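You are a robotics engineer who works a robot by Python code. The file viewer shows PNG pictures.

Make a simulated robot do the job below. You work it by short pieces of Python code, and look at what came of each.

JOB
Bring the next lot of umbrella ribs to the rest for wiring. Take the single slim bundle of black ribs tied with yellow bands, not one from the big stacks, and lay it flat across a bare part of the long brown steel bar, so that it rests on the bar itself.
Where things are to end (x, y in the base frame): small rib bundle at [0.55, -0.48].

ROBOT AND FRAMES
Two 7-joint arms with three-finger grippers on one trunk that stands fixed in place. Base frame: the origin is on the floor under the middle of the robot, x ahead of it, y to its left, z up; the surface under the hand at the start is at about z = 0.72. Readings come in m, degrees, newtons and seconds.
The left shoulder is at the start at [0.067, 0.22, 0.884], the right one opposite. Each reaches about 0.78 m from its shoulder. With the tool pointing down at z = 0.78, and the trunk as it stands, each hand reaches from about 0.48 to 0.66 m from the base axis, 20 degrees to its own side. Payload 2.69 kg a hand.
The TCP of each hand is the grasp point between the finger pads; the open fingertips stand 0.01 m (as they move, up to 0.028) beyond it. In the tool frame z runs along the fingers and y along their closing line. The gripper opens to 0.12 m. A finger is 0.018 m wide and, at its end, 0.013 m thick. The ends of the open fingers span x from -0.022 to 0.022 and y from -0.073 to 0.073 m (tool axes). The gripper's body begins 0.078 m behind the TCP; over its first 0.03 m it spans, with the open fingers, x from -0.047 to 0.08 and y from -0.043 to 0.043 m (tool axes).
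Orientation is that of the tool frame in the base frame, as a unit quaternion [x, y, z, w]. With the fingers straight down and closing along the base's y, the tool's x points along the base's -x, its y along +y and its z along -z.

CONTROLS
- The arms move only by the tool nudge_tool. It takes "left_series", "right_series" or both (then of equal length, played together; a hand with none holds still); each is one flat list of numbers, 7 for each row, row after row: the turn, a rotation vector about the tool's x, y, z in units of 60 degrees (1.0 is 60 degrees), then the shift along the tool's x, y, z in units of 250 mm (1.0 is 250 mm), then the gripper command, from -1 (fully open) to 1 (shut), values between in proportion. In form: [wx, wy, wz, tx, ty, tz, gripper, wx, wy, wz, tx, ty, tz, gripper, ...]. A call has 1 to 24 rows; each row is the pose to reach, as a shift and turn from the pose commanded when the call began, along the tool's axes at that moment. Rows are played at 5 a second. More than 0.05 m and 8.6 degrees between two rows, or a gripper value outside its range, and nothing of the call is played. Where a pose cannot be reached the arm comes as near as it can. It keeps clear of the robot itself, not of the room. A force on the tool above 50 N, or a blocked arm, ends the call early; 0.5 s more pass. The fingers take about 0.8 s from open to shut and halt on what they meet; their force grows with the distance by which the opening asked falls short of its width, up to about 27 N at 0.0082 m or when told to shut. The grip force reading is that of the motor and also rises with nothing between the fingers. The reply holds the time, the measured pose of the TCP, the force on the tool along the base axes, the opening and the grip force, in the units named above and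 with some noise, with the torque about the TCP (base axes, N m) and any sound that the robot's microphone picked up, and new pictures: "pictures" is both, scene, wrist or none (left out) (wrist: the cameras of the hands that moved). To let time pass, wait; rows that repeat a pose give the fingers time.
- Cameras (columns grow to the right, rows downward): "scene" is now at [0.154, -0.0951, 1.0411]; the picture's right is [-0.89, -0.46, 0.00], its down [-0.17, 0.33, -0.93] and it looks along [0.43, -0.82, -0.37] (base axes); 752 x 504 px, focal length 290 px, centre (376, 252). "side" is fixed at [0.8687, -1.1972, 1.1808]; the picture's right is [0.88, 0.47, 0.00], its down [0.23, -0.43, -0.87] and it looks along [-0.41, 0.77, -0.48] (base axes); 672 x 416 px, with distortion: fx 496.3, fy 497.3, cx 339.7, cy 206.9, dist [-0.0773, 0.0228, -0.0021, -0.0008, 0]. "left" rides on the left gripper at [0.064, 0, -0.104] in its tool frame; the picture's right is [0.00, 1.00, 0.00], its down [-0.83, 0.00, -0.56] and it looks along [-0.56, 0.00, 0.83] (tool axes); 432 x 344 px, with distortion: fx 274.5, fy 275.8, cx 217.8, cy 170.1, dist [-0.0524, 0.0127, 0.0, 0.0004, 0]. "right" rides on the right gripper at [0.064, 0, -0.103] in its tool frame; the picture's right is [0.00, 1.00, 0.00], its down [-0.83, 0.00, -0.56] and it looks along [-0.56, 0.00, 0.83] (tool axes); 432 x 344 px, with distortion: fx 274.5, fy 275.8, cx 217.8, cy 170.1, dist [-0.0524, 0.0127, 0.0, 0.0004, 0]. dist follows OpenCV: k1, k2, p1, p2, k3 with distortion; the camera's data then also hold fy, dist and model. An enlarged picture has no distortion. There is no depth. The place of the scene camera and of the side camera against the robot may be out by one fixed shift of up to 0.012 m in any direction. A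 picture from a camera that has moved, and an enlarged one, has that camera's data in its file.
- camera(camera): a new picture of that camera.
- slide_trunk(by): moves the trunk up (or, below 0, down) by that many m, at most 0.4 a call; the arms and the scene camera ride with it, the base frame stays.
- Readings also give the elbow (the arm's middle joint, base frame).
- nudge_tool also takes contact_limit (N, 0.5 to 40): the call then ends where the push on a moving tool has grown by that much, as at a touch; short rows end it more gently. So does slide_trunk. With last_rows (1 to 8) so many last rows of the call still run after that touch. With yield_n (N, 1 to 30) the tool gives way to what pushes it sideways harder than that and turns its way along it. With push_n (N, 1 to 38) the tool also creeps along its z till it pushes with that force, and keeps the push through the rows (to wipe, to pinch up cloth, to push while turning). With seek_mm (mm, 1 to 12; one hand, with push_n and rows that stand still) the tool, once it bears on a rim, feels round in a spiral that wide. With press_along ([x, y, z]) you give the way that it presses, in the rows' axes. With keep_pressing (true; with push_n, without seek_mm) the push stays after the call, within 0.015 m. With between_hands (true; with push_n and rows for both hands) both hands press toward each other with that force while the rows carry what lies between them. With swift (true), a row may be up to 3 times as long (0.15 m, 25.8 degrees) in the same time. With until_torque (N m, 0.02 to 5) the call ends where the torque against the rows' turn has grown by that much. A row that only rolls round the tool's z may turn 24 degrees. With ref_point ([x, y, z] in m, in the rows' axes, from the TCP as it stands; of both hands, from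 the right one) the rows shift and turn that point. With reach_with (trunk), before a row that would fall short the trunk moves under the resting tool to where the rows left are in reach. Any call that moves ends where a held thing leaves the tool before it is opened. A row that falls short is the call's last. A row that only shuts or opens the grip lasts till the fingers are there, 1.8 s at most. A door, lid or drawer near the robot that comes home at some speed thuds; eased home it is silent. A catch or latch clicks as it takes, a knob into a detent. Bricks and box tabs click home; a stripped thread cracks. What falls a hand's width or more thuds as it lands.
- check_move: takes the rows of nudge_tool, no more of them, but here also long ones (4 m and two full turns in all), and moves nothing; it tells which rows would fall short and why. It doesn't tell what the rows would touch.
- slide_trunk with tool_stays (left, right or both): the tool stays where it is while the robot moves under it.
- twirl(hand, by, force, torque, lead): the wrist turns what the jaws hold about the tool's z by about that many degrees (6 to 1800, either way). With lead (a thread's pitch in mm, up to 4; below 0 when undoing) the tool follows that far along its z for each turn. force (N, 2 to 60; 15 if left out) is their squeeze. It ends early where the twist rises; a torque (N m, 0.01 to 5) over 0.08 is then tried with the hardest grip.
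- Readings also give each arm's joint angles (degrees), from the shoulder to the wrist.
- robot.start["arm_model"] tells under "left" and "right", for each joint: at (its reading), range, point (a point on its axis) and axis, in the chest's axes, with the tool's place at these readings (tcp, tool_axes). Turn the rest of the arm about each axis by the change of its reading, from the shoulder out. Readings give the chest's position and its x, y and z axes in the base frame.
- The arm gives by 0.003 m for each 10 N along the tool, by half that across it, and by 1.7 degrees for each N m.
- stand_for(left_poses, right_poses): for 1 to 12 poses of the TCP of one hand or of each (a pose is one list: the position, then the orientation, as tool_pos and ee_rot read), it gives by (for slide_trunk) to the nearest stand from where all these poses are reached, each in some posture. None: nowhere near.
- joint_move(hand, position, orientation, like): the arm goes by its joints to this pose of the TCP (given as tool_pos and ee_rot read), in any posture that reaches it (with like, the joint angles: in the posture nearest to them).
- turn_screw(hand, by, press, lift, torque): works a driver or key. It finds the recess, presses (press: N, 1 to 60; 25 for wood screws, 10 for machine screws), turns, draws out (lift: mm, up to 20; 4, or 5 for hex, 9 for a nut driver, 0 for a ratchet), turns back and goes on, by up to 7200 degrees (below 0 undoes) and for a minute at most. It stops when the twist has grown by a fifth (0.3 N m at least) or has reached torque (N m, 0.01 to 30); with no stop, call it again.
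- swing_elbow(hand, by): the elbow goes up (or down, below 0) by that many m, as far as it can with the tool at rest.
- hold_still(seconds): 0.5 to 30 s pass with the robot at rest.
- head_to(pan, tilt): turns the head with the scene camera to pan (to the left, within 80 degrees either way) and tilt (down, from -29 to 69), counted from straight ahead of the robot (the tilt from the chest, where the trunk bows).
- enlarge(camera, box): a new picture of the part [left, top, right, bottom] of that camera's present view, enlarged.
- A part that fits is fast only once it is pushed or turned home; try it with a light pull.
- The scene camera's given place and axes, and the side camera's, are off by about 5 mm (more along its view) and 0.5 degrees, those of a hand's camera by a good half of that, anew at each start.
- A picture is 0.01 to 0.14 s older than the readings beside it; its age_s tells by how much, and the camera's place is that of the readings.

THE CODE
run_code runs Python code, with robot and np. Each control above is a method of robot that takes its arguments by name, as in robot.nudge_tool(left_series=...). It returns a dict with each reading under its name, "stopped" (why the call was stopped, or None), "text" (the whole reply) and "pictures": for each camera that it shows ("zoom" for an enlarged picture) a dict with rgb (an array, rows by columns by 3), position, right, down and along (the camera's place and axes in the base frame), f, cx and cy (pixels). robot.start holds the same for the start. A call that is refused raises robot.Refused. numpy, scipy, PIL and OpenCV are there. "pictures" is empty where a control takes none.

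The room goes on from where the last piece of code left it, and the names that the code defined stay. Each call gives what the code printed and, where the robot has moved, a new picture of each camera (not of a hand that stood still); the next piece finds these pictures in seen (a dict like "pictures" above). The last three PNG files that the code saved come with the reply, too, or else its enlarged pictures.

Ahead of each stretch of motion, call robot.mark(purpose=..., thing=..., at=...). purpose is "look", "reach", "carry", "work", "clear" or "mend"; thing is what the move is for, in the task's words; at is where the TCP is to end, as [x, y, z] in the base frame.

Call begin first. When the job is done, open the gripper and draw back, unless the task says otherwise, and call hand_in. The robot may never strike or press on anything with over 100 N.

Request:
begin()

```text
The code runs in /workdir/runs/start0.
time_s: 0.0
left_tool_pos: [0.3998, -0.0721, 0.9241]
left_ee_rot: [0.0, 1.0, 0.0, 0.0]
left_force: [-0.2, -0.5, 0.2]
left_ft_torque: [0.01, 0.0, -0.03]
left_gripper_width: 0.12
left_grasp_force: 0.1
left_joint angles: [169.6, -7.0, 76.8, 59.5, -41.8, -98.6, 64.8]
left_elbow: [0.2709, 0.1576, 1.0843]
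right_tool_pos: [0.3753, -0.4191, 0.894]
right_ee_rot: [-0.001, 1.0, 0.0, 0.001]
right_force: [-0.1, 0.1, -0.7]
right_ft_torque: [-0.01, 0.01, 0.01]
right_gripper_width: 0.12
right_grasp_force: 0.0
right_joint angles: [163.8, -16.1, -85.9, 91.2, -128.5, 96.3, 104.0]
right_elbow: [0.2922, -0.1662, 1.0661]
trunk travel left (down, up): [-0.253, 0.184]
chest position: [0.0509, 0.0007, 0.8949]
chest axes: [[0.8315, 0.0002, -0.5555], [-0.0002, 1.0, 0.0], [0.5555, 0.0001, 0.8315]]
head pan, tilt: [-62.5, 21.9]
at 0 s; pictures: scene, right, left, side
```

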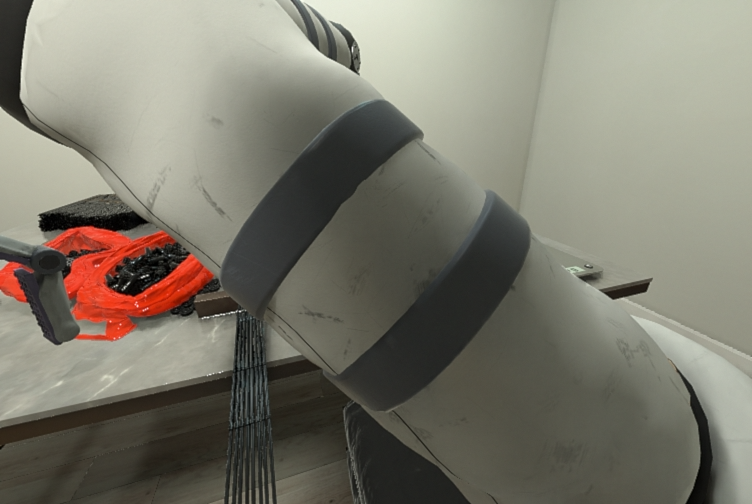

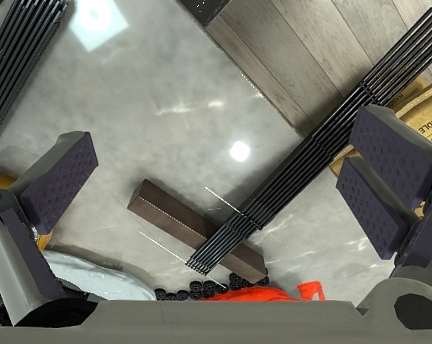

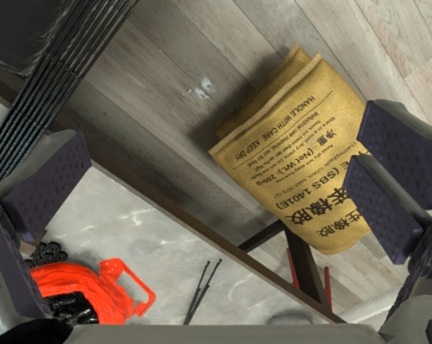

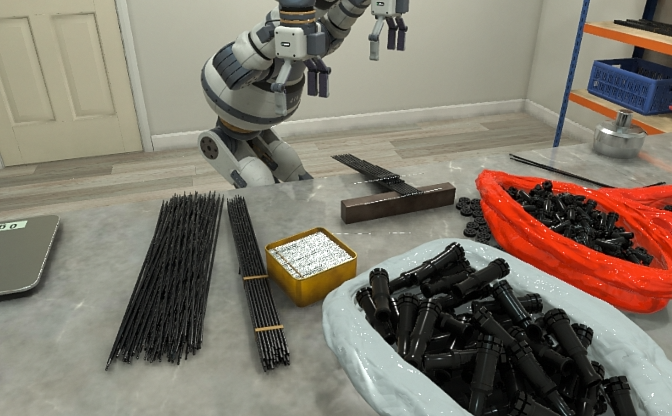

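```python
from PIL import Image
import cv2
print(robot.start.keys())
for k,v in robot.start['pictures'].items():
    print(k,{a:b for a,b in v.items() if a!='rgb'})
print(robot.start['arm_model'])
r1=robot.enlarge(camera='side',box=[180,170,380,390])
r2=robot.enlarge(camera='side',box=[310,130,490,250])
for r in (r1,r2):
    print({a:(b if a!='rgb' else b.shape) for a,b in r['pictures']['zoom'].items()})
```

```text
dict_keys(['stopped', 'text', 'time_s', 'left_tool_pos', 'left_ee_rot', 'left_force', 'left_ft_torque', 'left_gripper_width', 'left_grasp_force', 'left_joint angles', 'left_elbow', 'right_tool_pos', 'right_ee_rot', 'right_force', 'right_ft_torque', 'right_gripper_width', 'right_grasp_force', 'right_joint angles', 'right_elbow', 'trunk travel left (down, up)', 'chest position', 'chest axes', 'head pan, tilt', 'pictures', 'arm_model'])
scene {'position': array([ 0.154 , -0.0951,  1.0411]), 'right': array([-0.8869, -0.4621,  0.    ]), 'down': array([-0.1726,  0.3312, -0.9276]), 'along': array([ 0.4286, -0.8227, -0.3735]), 'f': 289.9, 'cx': 376.0, 'cy': 252.0, 'age_s': 0.023}
right {'position': array([ 0.311 , -0.4191,  0.9983]), 'right': array([-0.0067,  1.    ,  0.001 ]), 'down': array([0.8303, 0.0051, 0.5572]), 'along': array([ 0.5572,  0.0046, -0.8304]), 'f': 274.5, 'cx': 217.8, 'cy': 170.1, 'fy': 275.8, 'dist': array([-0.0524,  0.0127,  0.    ,  0.0004,  0.    ]), 'model': 'radial', 'age_s': 0.047}
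left {'position': array([ 0.3353, -0.0722,  1.0311]), 'right': array([3.8e-03, 1.0e+00, 7.0e-04]), 'down': array([ 0.8315, -0.0035,  0.5555]), 'along': array([ 0.5555, -0.0015, -0.8315]), 'f': 274.5, 'cx': 217.8, 'cy': 170.1, 'fy': 275.8, 'dist': array([-0.0524,  0.0127,  0.    ,  0.0004,  0.    ]), 'model': 'radial', 'age_s': 0.046}
side {'position': array([ 0.8687, -1.1972,  1.1808]), 'right': array([0.8835, 0.4685, 0.    ]), 'down': array([ 0.2269, -0.4279, -0.8749]), 'along': array([-0.4098,  0.7729, -0.4844]), 'f': 496.3, 'cx': 339.7, 'cy': 206.9, 'fy': 497.3, 'dist': array([-0.0773,  0.0228, -0.0021, -0.0008,  0.    ]), 'model': 'radial', 'age_s': 0.053}
{'left': {'at': [169.6, -6.99, 76.8, 59.54, -41.76, -98.64, 64.85], 'range': [[-66.0, 170.0], [-23.0, 147.0], [-147.0, 147.0], [2.0, 144.0], [-164.0, 164.0], [-115.0, 115.0], [-172.0, 172.0]], 'point': [[0.02, 0.1542, 0.0], [0.02, 0.2202, 0.0], [0.0357, 0.2096, 0.0853], [0.078, 0.1574, 0.2798], [0.1023, 0.0914, 0.3368], [0.1509, -0.0722, 0.4024], [0.1815, -0.0722, 0.3567]], 'axis': [[0.0, -1.0, 0.0], [-0.9836, 0.0, 0.1806], [-0.1792, 0.1217, -0.9762], [0.9626, 0.2267, -0.1485], [-0.266, 0.8947, -0.3589], [-0.7524, -0.4255, -0.5029], [-0.5558, 0.0003, 0.8313]], 'slides': [False, False, False, False, False, False, False], 'tcp': [0.2734, -0.0722, 0.2192], 'tool_axes': [[-0.8313, -0.0005, -0.5558], [-0.0003, 1.0, -0.0005], [0.5558, -0.0003, -0.8313]]}, 'right': {'at': [163.78, -16.06, -85.92, 91.19, -128.55, 96.33, 104.01], 'range': [[-66.0, 170.0], [-23.0, 147.0], [-147.0, 147.0], [2.0, 144.0], [-164.0, 164.0], [-115.0, 115.0], [-172.0, 172.0]], 'point': [[0.02, -0.1542, 0.0], [0.02, -0.2202, 0.0], [0.0434, -0.196, 0.0806], [0.1023, -0.1668, 0.2756], [0.122, -0.2424, 0.3213], [0.1475, -0.4187, 0.3626], [0.1781, -0.4186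, 0.3169]], 'axis': [[0.0, -1.0, 0.0], [0.9602, 0.0, -0.2793], [0.2684, 0.2767, 0.9227], [0.9523, 0.0684, -0.2975], [0.1398, -0.9641, 0.2259], [0.8057, 0.2433, 0.5401], [0.5568, 0.0004, -0.8307]], 'slides': [False, False, False, False, False, False, False], 'tcp': [0.2702, -0.4186, 0.1795], 'tool_axes': [[-0.8307, -0.0013, -0.5568], [-0.0013, 1.0, -0.0003], [0.5568, 0.0004, -0.8307]]}}
{'position': array([ 0.8687, -1.1972,  1.1808]), 'right': array([0.8835, 0.4685, 0.    ]), 'down': array([ 0.2269, -0.4279, -0.8749]), 'along': array([-0.4098,  0.7729, -0.4844]), 'f': 923.7, 'cx': 449.3, 'cy': 68.8, 'age_s': 0.053, 'rgb': (416, 672, 3)}
{'position': array([ 0.8687, -1.1972,  1.1808]), 'right': array([0.8835, 0.4685, 0.    ]), 'down': array([ 0.2269, -0.4279, -0.8749]), 'along': array([-0.4098,  0.7729, -0.4844]), 'f': 1709.5, 'cx': 126.0, 'cy': 266.2, 'age_s': 0.053, 'rgb': (416, 672, 3)}
at 0 s; pictures: 002_zoom.png, 003_zoom.png
```

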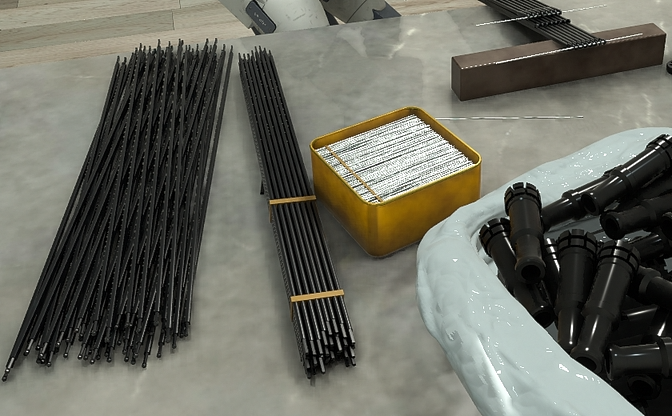

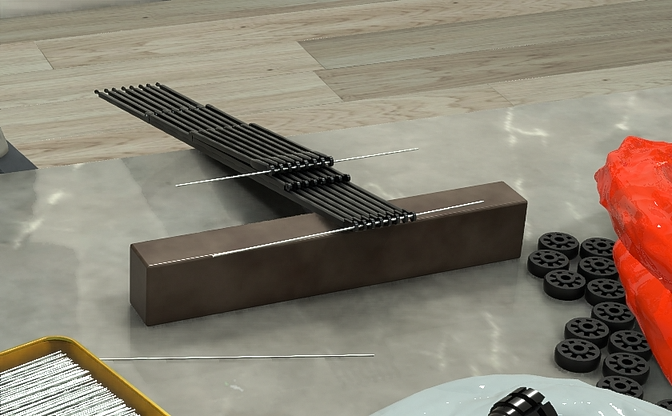

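```python
def ray(p,u,v):
    fx=p['f']; fy=p.get('fy',fx)
    K=np.array([[fx,0,p['cx']],[0,fy,p['cy']],[0,0,1.]])
    d=np.array(p.get('dist',np.zeros(5)),float)
    n=cv2.undistortPoints(np.array([[[u,v]]],float),K,d)[0,0]
    return np.array(p['position']), n[0]*np.array(p['right'])+n[1]*np.array(p['down'])+np.array(p['along'])
def bp(p,u,v,z):
    o,d=ray(p,u,v); return o+d*(z-o[2])/d[2]
def proj(p,X):
    fx=p['f']; fy=p.get('fy',fx)
    K=np.array([[fx,0,p['cx']],[0,fy,p['cy']],[0,0,1.]])
    d=np.array(p.get('dist',np.zeros(5)),float)
    X=np.atleast_2d(X)-np.array(p['position'])
    C=np.stack([X@p['right'],X@p['down'],X@p['along']],1)
    return cv2.projectPoints(C,np.zeros(3),np.zeros(3),K,d)[0][:,0]
def tri(*obs):
    A=np.zeros((3,3));b=np.zeros(3);rs=[]
    for p,u,v in obs:
        o,d=ray(p,u,v); d=d/np.linalg.norm(d); M=np.eye(3)-np.outer(d,d); A+=M;b+=M@o;rs.append((o,M))
    X=np.linalg.solve(A,b)
    return X,[float(np.linalg.norm(M@(X-o))) for o,M in rs]
np.set_printoptions(precision=4,suppress=True)
z1=r1['pictures']['zoom'];z2=r2['pictures']['zoom']
P0=robot.start['pictures']
r3=robot.enlarge(camera='right',box=[110,160,290,303]);z3=r3['pictures']['zoom']
r4=robot.enlarge(camera='right',box=[0,0,200,160]);z4=r4['pictures']['zoom']
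r5=robot.enlarge(camera='scene',box=[150,250,350,450]);z5=r5['pictures']['zoom']
print(z3['rgb'].shape)
for nm,(u,v) in dict(far=(256,52),band1=(292,200),band2=(317,295),near=(330,365)).items():
    print(nm,bp(z1,u,v,0.72),bp(z1,u,v,0.745))
for nm,(u,v) in dict(bl=(147,325),br=(522,258),bl2=(131,303)).items():
    print(nm,bp(z2,u,v,0.72))
```

```text
(343, 432, 3)
far [ 0.2797 -0.5258  0.72  ] [ 0.3117 -0.5622  0.745 ]
band1 [ 0.469  -0.7185  0.72  ] [ 0.4906 -0.7445  0.745 ]
band2 [ 0.5516 -0.8008  0.72  ] [ 0.5688 -0.8223  0.745 ]
near [ 0.5969 -0.8507  0.72  ] [ 0.6117 -0.8695  0.745 ]
bl [ 0.5184 -0.513   0.72  ]
br [ 0.6708 -0.3494  0.72  ]
bl2 [ 0.5003 -0.4967  0.72  ]
at 0 s; pictures: 004_zoom.png, 005_zoom.png, 006_zoom.png
```

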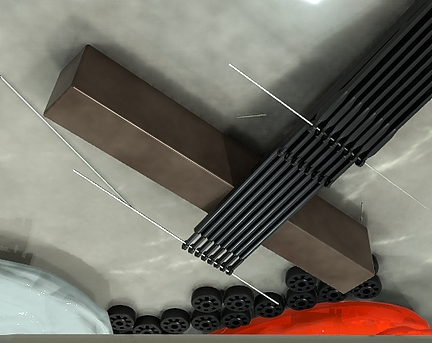

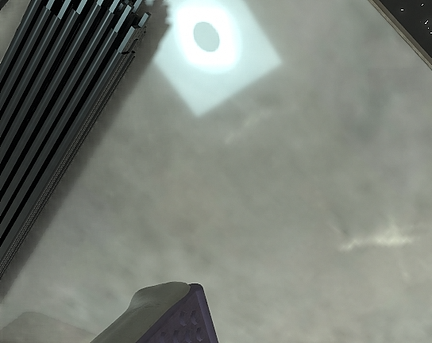

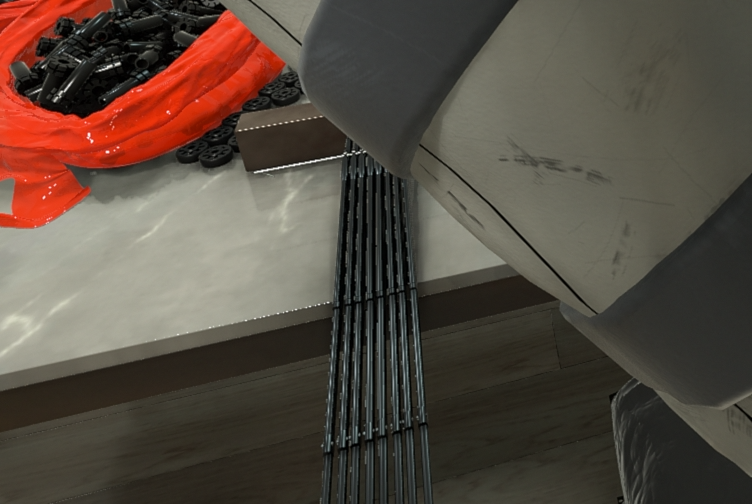

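```python
print('top L robot',tri((z2,130,245),(z3,72,86)))
print('top L far',tri((z2,147,265),(z3,45,115)))
print('bot L robot',tri((z2,131,303),(z3,85,44)))
print('top R robot',tri((z2,503,181),(z3,375,272)))
print('top R far',tri((z2,528,201),(z3,347,292)))
print('top R robot s',tri((z2,503,181),(z5,236,129)))
print('rib end L',tri((z2,349,226),(z3,186,248)))
print('rib end R',tri((z2,413,217),(z3,230,273)))
print('wire end L',tri((z2,212,256),(z3,74,171)))
print('wire end R',tri((z2,484,202),(z3,278,303)))
print('wire2 end L',tri((z2,176,185),(z3,230,65)))
def topview(p,z,x0,x1,y0,y1,s=1000):
    xs=np.arange(x0,x1,1/s); ys=np.arange(y1,y0,-1/s)
    X,Y=np.meshgrid(xs,ys)
    pts=np.stack([X.ravel(),Y.ravel(),np.full(X.size,z)],1)
    uv=proj(p,pts).astype(np.float32)
    dep=(pts-p['position'])@p['along']
    uv[dep<0.02]=-100
    im=cv2.remap(np.ascontiguousarray(p['rgb']),uv[:,0].reshape(X.shape),uv[:,1].reshape(X.shape),cv2.INTER_LINEAR)
    for x in np.arange(np.ceil(x0*10)/10,x1,0.1):
        c=int((x-x0)*s); cv2.line(im,(c,0),(c,im.shape[0]),(0,255,255),1); cv2.putText(im,'%.1f'%x,(c+2,12),0,0.4,(0,0,255),1)
    for y in np.arange(np.ceil(y0*10)/10,y1,0.1):
        c=int((y1-y)*s); cv2.line(im,(0,c),(im.shape[1],c),(0,255,255),1); cv2.putText(im,'%.1f'%y,(2,c-2),0,0.4,(0,0,255),1)
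    return im
Image.fromarray(topview(P0['side'],0.74,0.1,0.9,-1.0,-0.1)).save('tv.png')
r6=robot.enlarge(camera='side',box=[225,290,335,380]);z6=r6['pictures']['zoom']
r7=robot.enlarge(camera='side',box=[195,185,305,295]);z7=r7['pictures']['zoom']
Image.fromarray(z6['rgb']).save('z6.png');Image.fromarray(z7['rgb']).save('z7.png')
```

```text
top L robot (array([ 0.5051, -0.506 ,  0.7611]), [0.0005258240154353188, 0.0005258240154353204])
top L far (array([ 0.523 , -0.5217,  0.7616]), [0.00044094244464980785, 0.0004409424446497739])
bot L robot (array([ 0.5058, -0.5072,  0.7269]), [2.4633007596633144e-05, 2.4633007596636752e-05])
top R robot (array([ 0.6525, -0.3455,  0.7599]), [0.002634369642880756, 0.002634369642880756])
top R far (array([ 0.6718, -0.3612,  0.7597]), [0.0018727319543481499, 0.0018727319543483372])
top R robot s (array([ 0.6541, -0.3452,  0.7627]), [0.0003035730242989679, 0.00030357302429898396])
rib end L (array([ 0.6062, -0.4568,  0.7746]), [0.0007257839168367811, 0.0007257839168367257])
rib end R (array([ 0.6311, -0.4328,  0.7738]), [0.0006433252154198866, 0.0006433252154199854])
wire end L (array([ 0.5537, -0.5104,  0.7691]), [0.00027698026252326915, 0.00027698026252349667])
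wire end R (array([ 0.6591, -0.4045,  0.7754]), [0.0018791008456785754, 0.0018791008456786082])
wire2 end L (array([ 0.4937, -0.431 ,  0.7601]), [0.0001922609072311486, 0.0001922609072312984])
at 0 s; pictures: tv.png, z6.png, z7.png
```

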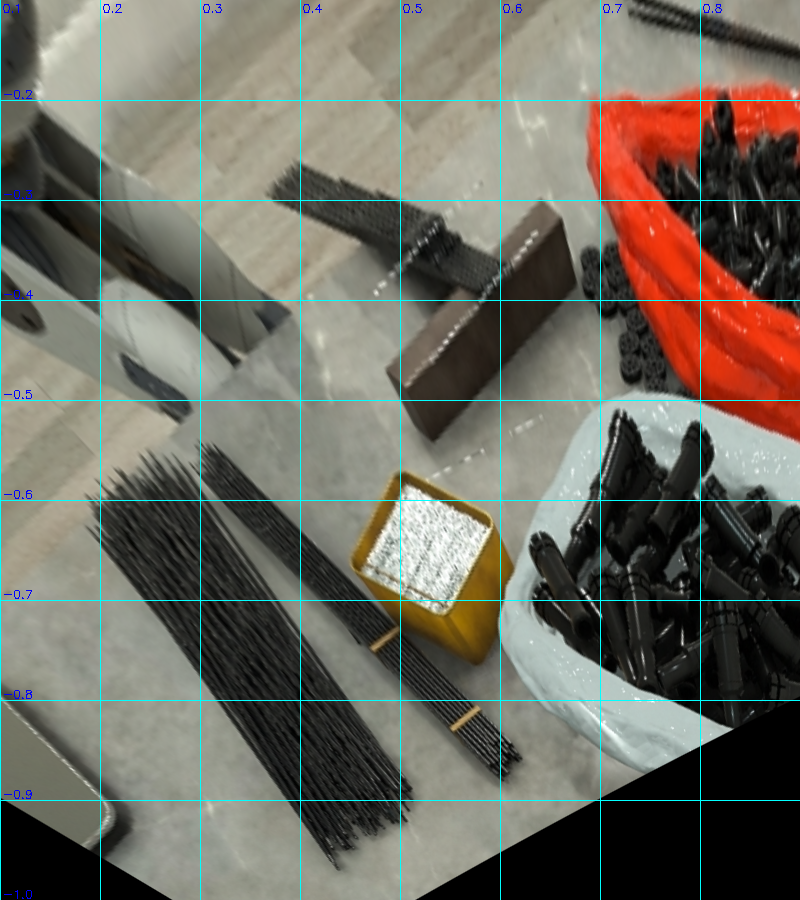

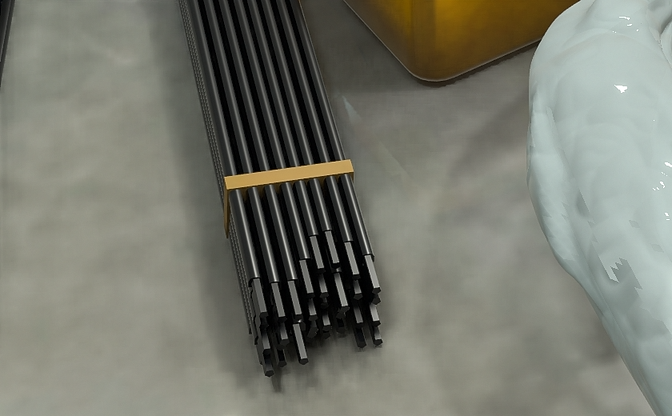

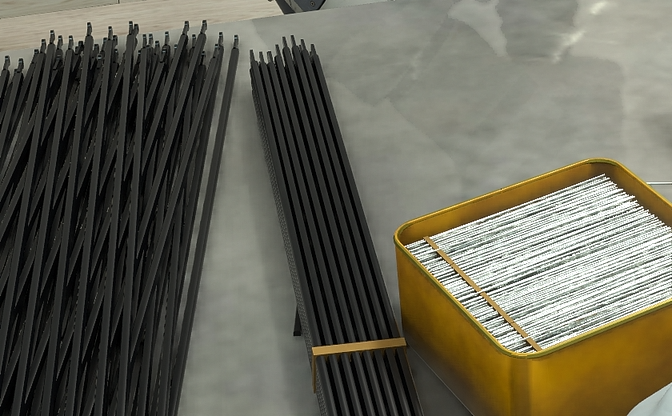

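```python
from scipy.spatial.transform import Rotation as Rot, Slerp
def Rtool(yaw,tilt):
    # yaw: heading of the outward direction (deg); tilt: fingers lean outward (deg)
    b=np.array([np.cos(np.radians(yaw)),np.sin(np.radians(yaw)),0]); y=np.array([-b[1],b[0],0])
    t=np.radians(tilt); z=np.sin(t)*b+np.cos(t)*np.array([0,0,-1.]); x=np.cross(y,z)
    return Rot.from_matrix(np.stack([x,y,z],1))
def rows_from(p0,R0,poses):
    out=[]
    for p,R,g in poses:
        w=(R0.inv()*R).as_rotvec(degrees=True)/60; t=R0.inv().apply(np.array(p)-p0)/0.25
        out+= [float(a) for a in list(w)+list(t)+[g]]
    return out
pc=np.array(robot.start['right_tool_pos']);Rc=Rot.from_quat(robot.start['right_ee_rot'])
G=np.array([0.459,-0.712,0.742]);T=np.array([0.548,-0.478,0.778])
for tilt in (0,10,20,30):
    R=Rtool(-45.6,tilt)
    s=robot.stand_for(right_poses=[list(G)+list(R.as_quat()),list(G+[0,0,0.1])+list(R.as_quat()),list(T)+list(R.as_quat())])
    print(tilt,s['text'])
    c=robot.check_move(right_series=rows_from(pc,Rc,[(G+[0,0,0.1],R,0),(G,R,0),(G+[0,0,0.1],R,0),(T+[0,0,0.07],R,0),(T,R,0)]))
    print(c['text'])
print('tin', bp(z7,403,335,0.725), bp(z1,377,257,0.725), bp(z6,430,82,0.725))
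for z in (0.77,0.78,0.79):
    print(z,[bp(z1,u,v,z) for u,v in [(311,145),(375,204),(480,160),(414,107)]])
r8=robot.enlarge(camera='side',box=[310,215,560,370]);z8=r8['pictures']['zoom']
r9=robot.enlarge(camera='right',box=[0,160,190,311]);z9=r9['pictures']['zoom']
```

```text
0 by: None
right hand would fall short: row 1, 2, 3, 4, 5 (row 1: the arm is stretched; short by 0.111 m and 16.0 degrees; another posture of the arm reaches the last pose; with reach_with the robot looks for a place from which the rows are in reach)
10 by: None
right hand would fall short: row 1, 2, 3, 4 (row 1: the arm is stretched; short by 0.074 m and 12.0 degrees; another posture of the arm reaches the last pose; with reach_with the robot looks for a place from which the rows are in reach)
20 by: None
right hand would fall short: row 1, 2, 3 (row 1: the arm is stretched; short by 0.024 m and 4.0 degrees; another posture of the arm reaches the last pose; with reach_with the robot looks for a place from which the rows are in reach)
30 by: 0.1
every row is in reach
tin [ 0.4848 -0.7087  0.725 ] [ 0.5711 -0.7508  0.725 ] [ 0.5704 -0.7517  0.725 ]
0.77 [array([ 0.4824, -0.7046,  0.77  ]), array([ 0.5684, -0.7461,  0.77  ]), array([ 0.611 , -0.6601,  0.77  ]), array([ 0.5261, -0.6154,  0.77  ])]
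0.78 [array([ 0.4918, -0.7166,  0.78  ]), array([ 0.5757, -0.7571,  0.78  ]), array([ 0.6173, -0.6732,  0.78  ]), array([ 0.5344, -0.6295,  0.78  ])]
0.79 [array([ 0.5012, -0.7285,  0.79  ]), array([ 0.5831, -0.768 ,  0.79  ]), array([ 0.6236, -0.6863,  0.79  ]), array([ 0.5428, -0.6437,  0.79  ])]
at 0 s; pictures: scene, side, 017_zoom.png, 018_zoom.png
```

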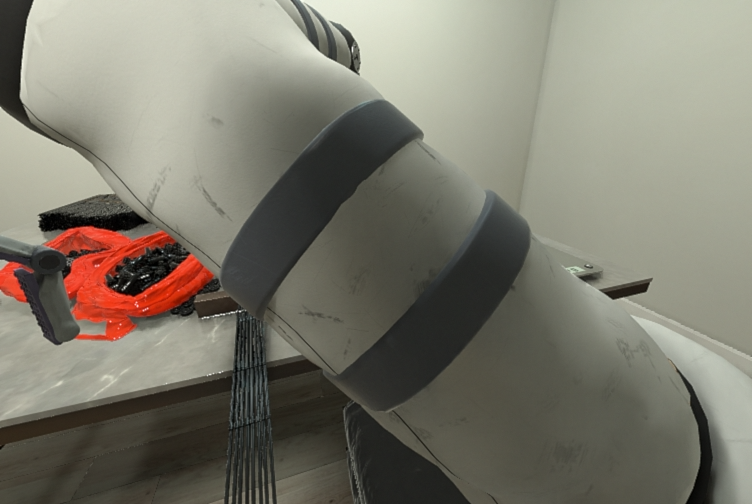

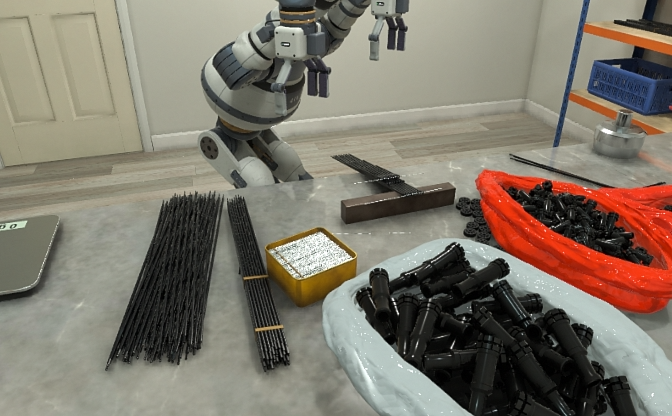

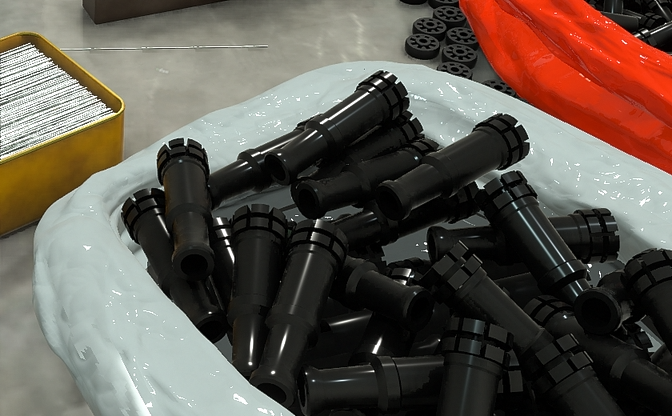

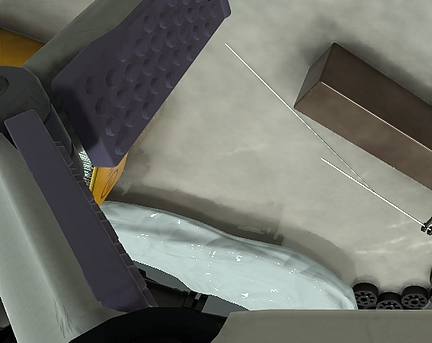

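```python
side_edge=[(33,260),(40,222),(65,192),(100,172),(150,152),(200,122),(250,95),(300,75),(350,62),(400,63),(450,75),(500,92)]
right_edge=[(105,202),(150,208),(200,224),(235,237),(285,247),(320,264),(350,287),(356,308)]
for z in (0.74,0.76,0.78,0.80):
    print(z)
    print(' side',np.array([bp(z8,u,v,z)[:2] for u,v in side_edge]).round(3).tolist())
    print(' right',np.array([bp(z9,u,v,z)[:2] for u,v in right_edge]).round(3).tolist())
print('table wire',tri((z2,374,355),(z9,372,190)), bp(z9,226,44,0.725),bp(z2,374,355,0.725),bp(z2,100,359,0.725))
ims=[np.hstack([topview(P0['side'],z,0.4,0.9,-0.8,-0.3),topview(P0['right'],z,0.4,0.9,-0.8,-0.3)]) for z in (0.76,0.78)]
Image.fromarray(np.vstack(ims)).save('tv.png')
```

```text
0.74
 side [[0.612, -0.763], [0.601, -0.736], [0.6, -0.708], [0.609, -0.683], [0.626, -0.654], [0.639, -0.614], [0.654, -0.574], [0.674, -0.539], [0.696, -0.51], [0.725, -0.496], [0.756, -0.495], [0.787, -0.5]]
 right [[0.625, -0.669], [0.631, -0.642], [0.647, -0.613], [0.661, -0.593], [0.672, -0.561], [0.691, -0.539], [0.72, -0.522], [0.747, -0.52]]
0.76
 side [[0.624, -0.783], [0.613, -0.757], [0.612, -0.73], [0.621, -0.707], [0.637, -0.678], [0.649, -0.64], [0.664, -0.602], [0.683, -0.568], [0.704, -0.541], [0.731, -0.528], [0.761, -0.527], [0.791, -0.531]]
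 right [[0.601, -0.65], [0.606, -0.625], [0.621, -0.598], [0.634, -0.58], [0.644, -0.55], [0.662, -0.53], [0.688, -0.514], [0.713, -0.513]]
0.78
 side [[0.635, -0.803], [0.625, -0.778], [0.625, -0.752], [0.633, -0.73], [0.648, -0.703], [0.66, -0.667], [0.674, -0.63], [0.691, -0.598], [0.712, -0.572], [0.738, -0.56], [0.766, -0.559], [0.795, -0.563]]
 right [[0.577, -0.631], [0.582, -0.607], [0.595, -0.583], [0.607, -0.566], [0.616, -0.539], [0.633, -0.521], [0.656, -0.506], [0.68, -0.505]]
0.8
 side [[0.647, -0.822], [0.637, -0.799], [0.637, -0.775], [0.644, -0.753], [0.659, -0.728], [0.67, -0.693], [0.684, -0.659], [0.7, -0.628], [0.72, -0.603], [0.744, -0.592], [0.771, -0.591], [0.798, -0.595]]
 right [[0.552, -0.611], [0.557, -0.59], [0.569, -0.568], [0.58, -0.553], [0.588, -0.528], [0.603, -0.511], [0.625, -0.498], [0.646, -0.497]]
table wire (array([ 0.6352, -0.4971,  0.7245]), [0.003391743168086103, 0.0033917431680860455]) [ 0.5087 -0.5678  0.725 ] [ 0.6366 -0.493   0.725 ] [ 0.5166 -0.5609  0.725 ]
at 0 s; pictures: tv.png
```

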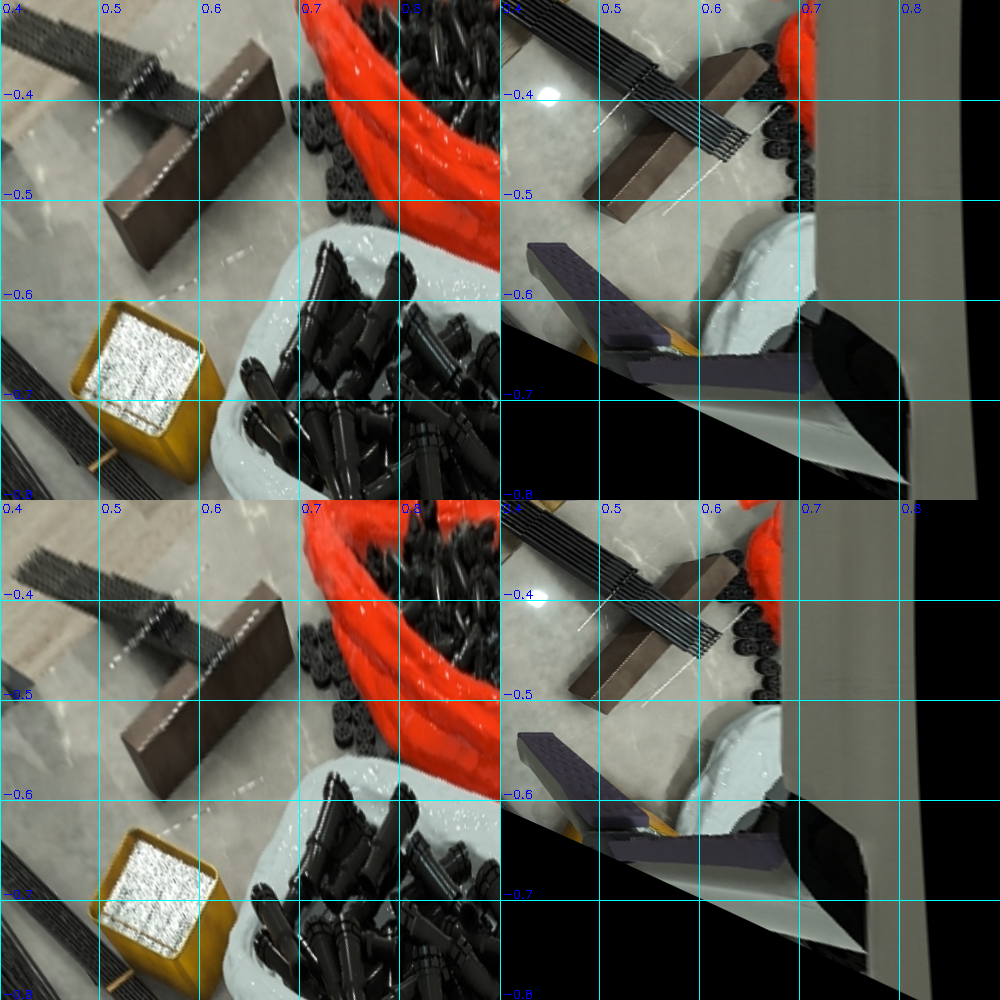

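```python
G=np.array([0.438,-0.690,0.755]);T=np.array([0.526,-0.458,0.792])
b=np.array([0.70,-0.714,0])
for tilt in (8,12,15,18,21):
    R=Rtool(-45.6,tilt); zt=R.apply([0,0,1])
    s=robot.stand_for(right_poses=[list(G)+list(R.as_quat()),list(G-0.09*zt)+list(R.as_quat()),list(T)+list(R.as_quat())])
    c=robot.check_move(right_series=rows_from(pc,Rc,[(G-0.09*zt,R,0),(G,R,0),(G+0.01*b,R,0),(G+[0,0,0.08]-0.03*b,R,0),(T+[0,0,0.07],R,0),(T,R,0)]))
    print(tilt,s['text'],'|',c['text'])
# bundle cross-section from the band
for z in (0.745,0.75,0.755):
    a=bp(z6,225,189,z);c=bp(z6,353,171,z);print(z,a,c,np.linalg.norm(a-c))
print(bp(z6,227,238,0.725))
```

```text
8 by: None | right hand would fall short: row 1, 2, 3, 4 (row 1: the arm is stretched; short by 0.027 m and 5.0 degrees; another posture of the arm reaches the last pose; with reach_with the robot looks for a place from which the rows are in reach)
12 by: None | right hand would fall short: row 3 (row 3: the arm is stretched; short by 0.006 m and 0.0 degrees; another posture of the arm reaches the last pose; with reach_with the robot looks for a place from which the rows are in reach)
15 by: None | every row is in reach
18 by: None | every row is in reach
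21 by: 0.0 | every row is in reach
0.745 [ 0.5571 -0.8357  0.745 ] [ 0.5844 -0.8132  0.745 ] 0.03537960924806605
0.75 [ 0.5607 -0.8399  0.75  ] [ 0.5877 -0.8176  0.75  ] 0.03497369358436636
0.755 [ 0.5643 -0.844   0.755 ] [ 0.5909 -0.822   0.755 ] 0.03456777792066665
[ 0.5551 -0.8348  0.725 ]
at 0 s; pictures: scene, side
```

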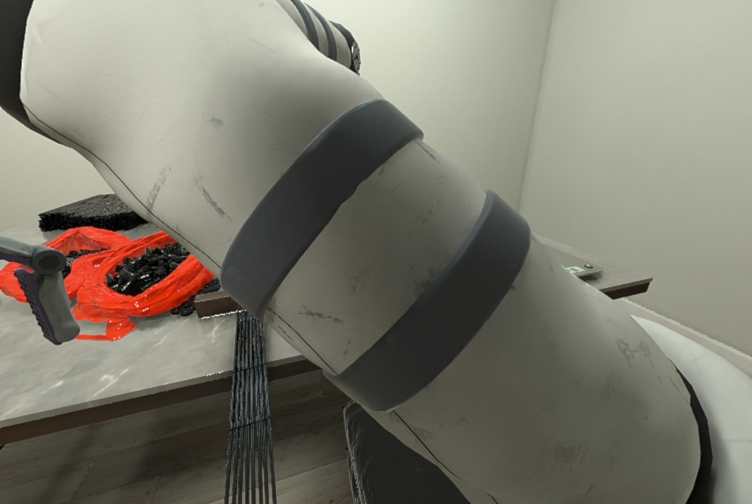

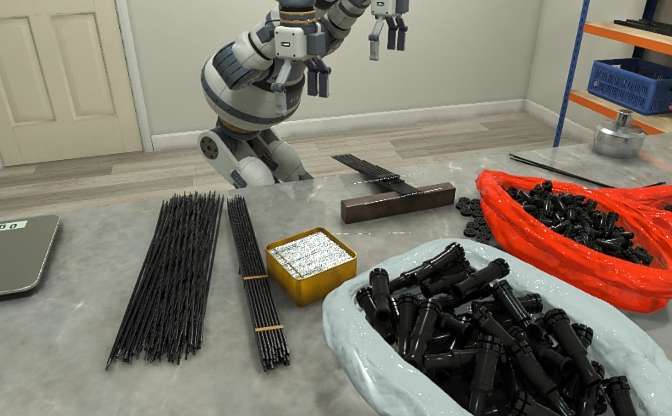

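```python
def gcmd(w): return float(np.clip(1-2*w/0.12,-1,1))
cur=dict(p=pc.copy(),R=Rc,g=-1.0)
def ease(n):
    t=np.arange(1,n+1)/n; return 0.5-0.5*np.cos(np.pi*t)
def line(p1,R1,g1,n):
    sl=Slerp([0,1],Rot.concatenate([cur['R'],R1]))
    return [(cur['p']+(np.array(p1)-cur['p'])*s, sl(min(s,1)), cur['g']+(g1-cur['g'])*s) for s in ease(n)]
def play(poses,**kw):
    r=robot.nudge_tool(right_series=rows_from(cur['p'],cur['R'],poses),**kw)
    if r['stopped'] is None:
        cur.update(p=np.array(poses[-1][0]),R=poses[-1][1],g=poses[-1][2])
    else:
        cur.update(p=np.array(r['right_tool_pos']),R=Rot.from_quat(r['right_ee_rot']))
    print('\n'.join(l for l in r['text'].split('\n') if not l.startswith('left_')))
    return r
Rg=Rtool(-45.6,16); zt=Rg.apply([0,0,1])
PRE=G-0.085*zt
robot.mark(purpose='reach',thing='slim bundle of black ribs tied with yellow bands',at=[float(a) for a in G])
r=play(line(PRE,Rg,gcmd(0.062),11))
print(PRE)
```

```text
time_s: 2.8
right_tool_pos: [0.4213, -0.6718, 0.8328]
right_ee_rot: [0.384, 0.913, -0.055, 0.126]
right_force: [0.3, -0.3, 0.4]
right_ft_torque: [0.02, 0.0, -0.01]
right_gripper_width: 0.0628
right_grasp_force: 0.1
right_joint angles: [150.8, 27.8, -90.7, 44.9, -108.0, 84.3, 151.1]
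right_elbow: [0.2874, -0.3787, 0.9947]
right joints allow a turn about the tool's z of: [20.0, -330.0]
trunk travel left (down, up): [-0.253, 0.184]
chest position: [0.0508, 0.0008, 0.8951]
chest axes: [[0.8317, -0.0001, -0.5553], [0.0001, 1.0, -0.0001], [0.5553, 0.0001, 0.8317]]
head pan, tilt: [-62.5, 21.9]
[ 0.4216 -0.6733  0.8367]
at 3 s; pictures: scene, right, side
```

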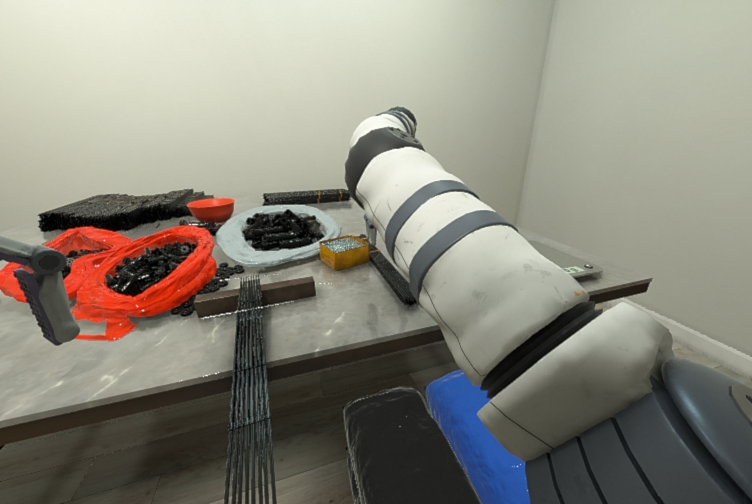

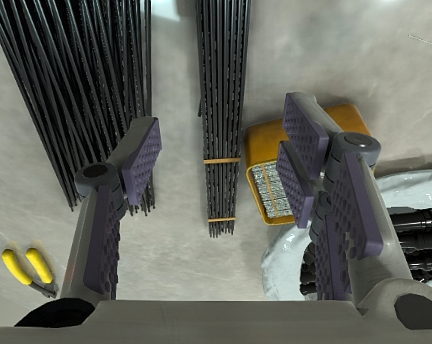

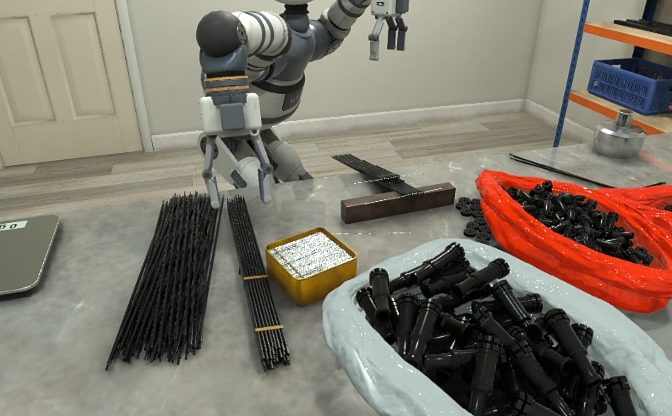

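```python
S1=dict(seen)
a1=robot.enlarge(camera='right',box=[150,90,350,250]);y1=a1['pictures']['zoom']
a2=robot.enlarge(camera='scene',box=[200,190,380,310]);y2=a2['pictures']['zoom']
a3=robot.enlarge(camera='side',box=[160,120,340,290]);y3=a3['pictures']['zoom']
print(a3['text'])
```

```text
2.42 times; it has an f, cx and cy of its own
at 3 s; pictures: 033_zoom.png, 034_zoom.png, 035_zoom.png
```

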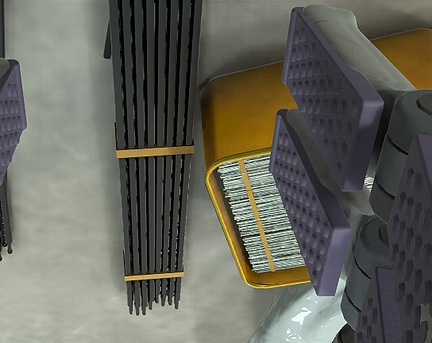

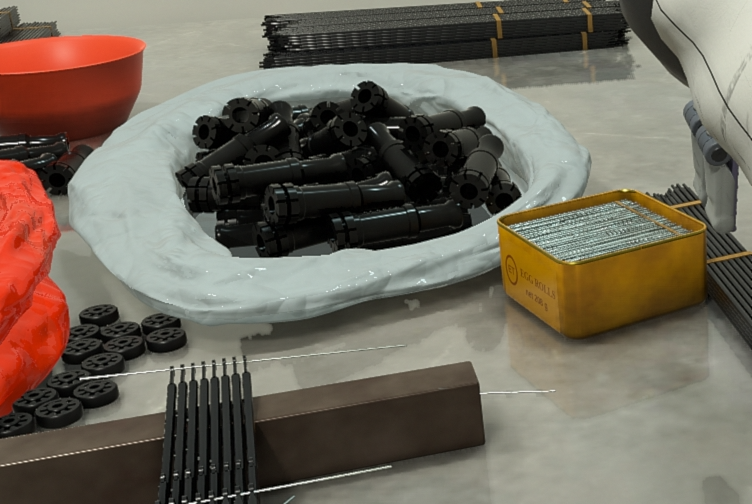

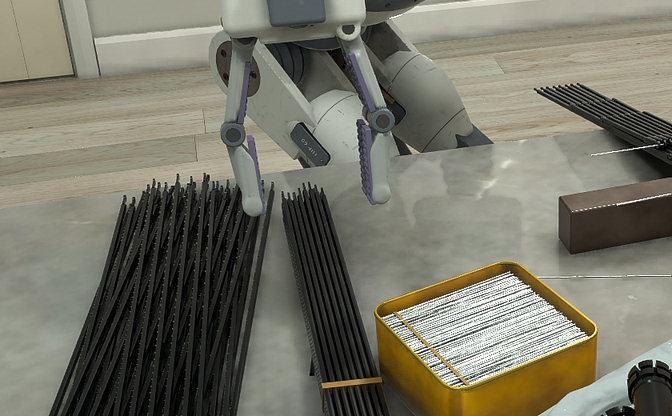

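```python
print('band1 L',tri((y1,117,154),(z7,313,351)))
print('band1 R',tri((y1,194,149),(z7,405,342)))
print('band2 L',tri((y1,125,278),(z6,225,183)))
print('band2 R',tri((y1,184,275),(z6,352,165)))
print('stub',tri((y1,107,58),(z7,297,335)))
print('tin corner top',tri((y1,208,172),(z7,396,236),(y2,705,226)))
print('tin corner top2',tri((y1,248,286),(z7,522,357)))
print('tin corner bottom',bp(y1,203,86,0.725),bp(y1,215,77,0.725),bp(y1,280,62,0.725))
print('bar top L robot',tri((z2,130,245),(z3,72,86),(y2,479,384)))
print('bar top L far',tri((z2,147,265),(z3,45,115),(y2,470,361)))
print('bar bot L robot',tri((z2,131,303),(z3,85,44),(y2,485,443)))
print('wire end L',tri((z2,212,256),(z3,74,171),(y2,405,346)))
print('wire2 end L',tri((z2,176,185),(z3,230,65),(y2,391,466)))
pm=np.array(r['right_tool_pos']);Rm=Rot.from_quat(r['right_ee_rot'])
W=S1['right']
# fingertip corners in the tool frame: rays cut with the pad planes
for nm,(u,v),yy in [('single near',(158,118),-0.0314),('single far',(162,146),-0.0314),('in near',(286,94),0.0314),('in far',(283,127),0.0314),('out near',(280,142),0.0314),('out far',(276,166),0.0314)]:
    o,d=ray(W,u,v); o=Rm.inv().apply(o-pm); d=Rm.inv().apply(d); X=o+d*(yy-o[1])/d[1]; print(nm,X)
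for u,v in [(197,5),(251,5),(200,80),(246,80)]:
    print((u,v),bp(W,u,v,0.745))
print('near end',bp(z7,252,58,0.745),bp(z7,314,46,0.745),bp(z7,283,38,0.745), bp(z4,148,14,0.745))
print('far end',bp(z6,260,316,0.745),bp(z6,377,290,0.745),bp(z6,268,373,0.727),bp(z6,378,343,0.727))
a4=robot.enlarge(camera='scene',box=[230,215,350,295]);y4=a4['pictures']['zoom']
a5=robot.enlarge(camera='side',box=[340,230,520,342]);y5=a5['pictures']['zoom']
a6=robot.enlarge(camera='right',box=[100,60,340,250]);y6=a6['pictures']['zoom']
```

```text
band1 L (array([ 0.4793, -0.7533,  0.7453]), [0.0025419133380778325, 0.002541913338077836])
band1 R (array([ 0.5037, -0.7289,  0.7422]), [0.001848873077867231, 0.0018488730778670527])
band2 L (array([ 0.5566, -0.8309,  0.7436]), [0.0025420484789116103, 0.002542048478911463])
band2 R (array([ 0.5816, -0.8064,  0.7412]), [0.001960206146744612, 0.0019602061467448493])
stub (array([ 0.4504, -0.7288,  0.7266]), [0.0026281945059194946, 0.0026281945059193866])
tin corner top (array([ 0.4917, -0.7112,  0.778 ]), [0.0032984631287859287, 0.003352036304992133, 0.004998447993139603])
tin corner top2 (array([ 0.571 , -0.7528,  0.7743]), [0.00047192323983748333, 0.0004719232398373802])
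tin corner bottom [ 0.4926 -0.7102  0.725 ] [ 0.4925 -0.7033  0.725 ] [ 0.5054 -0.6792  0.725 ]
bar top L robot (array([ 0.5065, -0.5059,  0.7621]), [0.0019586611254947296, 0.00133575098061673, 0.003028937349346852])
bar top L far (array([ 0.5246, -0.5217,  0.7629]), [0.00202461282552325, 0.001749345638573872, 0.003436696906849496])
bar bot L robot (array([ 0.5072, -0.5072,  0.728 ]), [0.00138319148371148, 0.0018080579295189113, 0.0030202911028324314])
wire end L (array([ 0.5554, -0.51  ,  0.77  ]), [0.0020421908166827468, 0.0015920285579987888, 0.003537225789197562])
wire2 end L (array([ 0.4949, -0.4306,  0.7607]), [0.00110258876727112, 0.0014982137802554778, 0.0025612829560861523])
single near [ 0.0073 -0.0314  0.0282]
single far [-0.0099 -0.0314  0.0297]
in near [0.0226 0.0314 0.0211]
in far [0.0073 0.0314 0.018 ]
out near [-0.0018  0.0314  0.0196]
out far [-0.0171  0.0314  0.0207]
(197, 5) [ 0.3887 -0.6568  0.745 ]
(251, 5) [ 0.4106 -0.6351  0.745 ]
(200, 80) [ 0.4221 -0.6914  0.745 ]
(246, 80) [ 0.4449 -0.6688  0.745 ]
near end [ 0.3038 -0.5782  0.745 ] [ 0.3231 -0.5536  0.745 ] [ 0.3039 -0.554   0.745 ] [ 0.3211 -0.541   0.745 ]
far end [ 0.593  -0.8693  0.745 ] [ 0.6148 -0.8476  0.745 ] [ 0.5951 -0.871   0.727 ] [ 0.6149 -0.8489  0.727 ]
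at 3 s; pictures: 036_zoom.png, 037_zoom.png, 038_zoom.png
```

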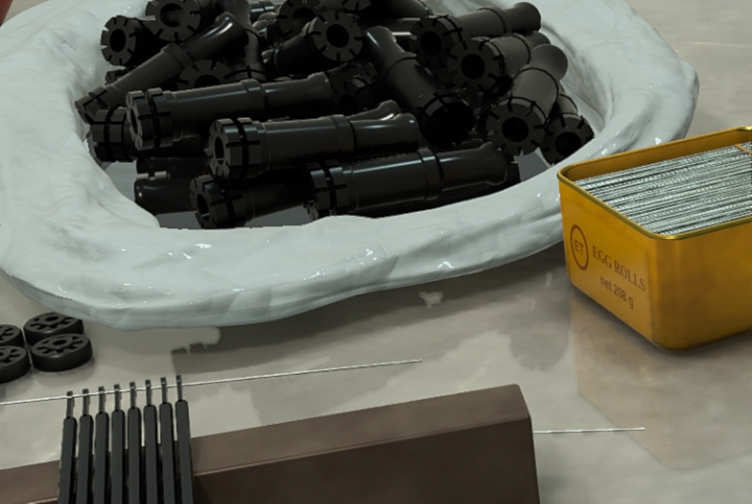

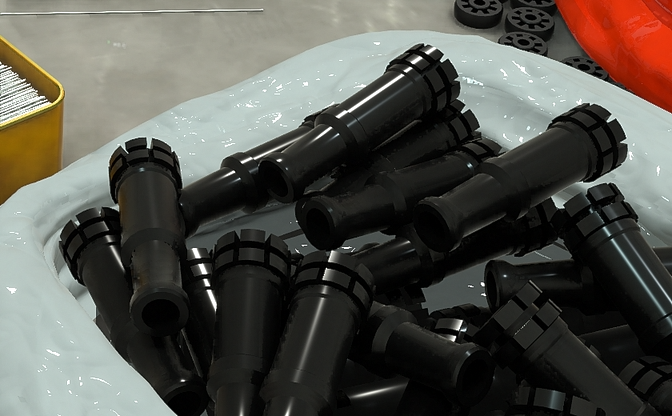

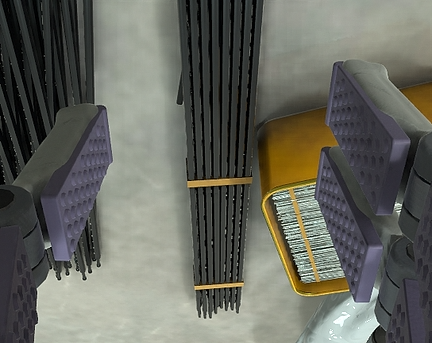

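```python
a7=robot.enlarge(camera='side',box=[190,150,302,219]);y7=a7['pictures']['zoom']
a8=robot.enlarge(camera='right',box=[360,10,432,67]);y8=a8['pictures']['zoom']
a9=robot.enlarge(camera='scene',box=[310,210,435,294]);y9=a9['pictures']['zoom']
def over(p,pts,name,s=1):
    im=np.ascontiguousarray(p['rgb']).copy()
    im=cv2.resize(im,None,fx=s,fy=s,interpolation=cv2.INTER_CUBIC)
    for u,v in proj(p,np.array(pts)):
        cv2.circle(im,(int(round(u*s)),int(round(v*s))),2,(0,255,0),-1)
    Image.fromarray(im).save(name)
def tips(pm,Rm,w,e):
    L=[[0.009,-w/2,e],[-0.009,-w/2,e],[0.022,w/2,e],[0.004,w/2,e],[-0.004,w/2,e],[-0.022,w/2,e]]
    return pm+Rm.apply(L)
tp=tips(pm,Rm,0.0628,0.025)
over(y7,tp,'o1.png');over(y6,tp,'o2.png',2);Image.fromarray(y8['rgb']).save('o3.png')
```

```text
at 3 s; pictures: o1.png, o2.png, o3.png
```

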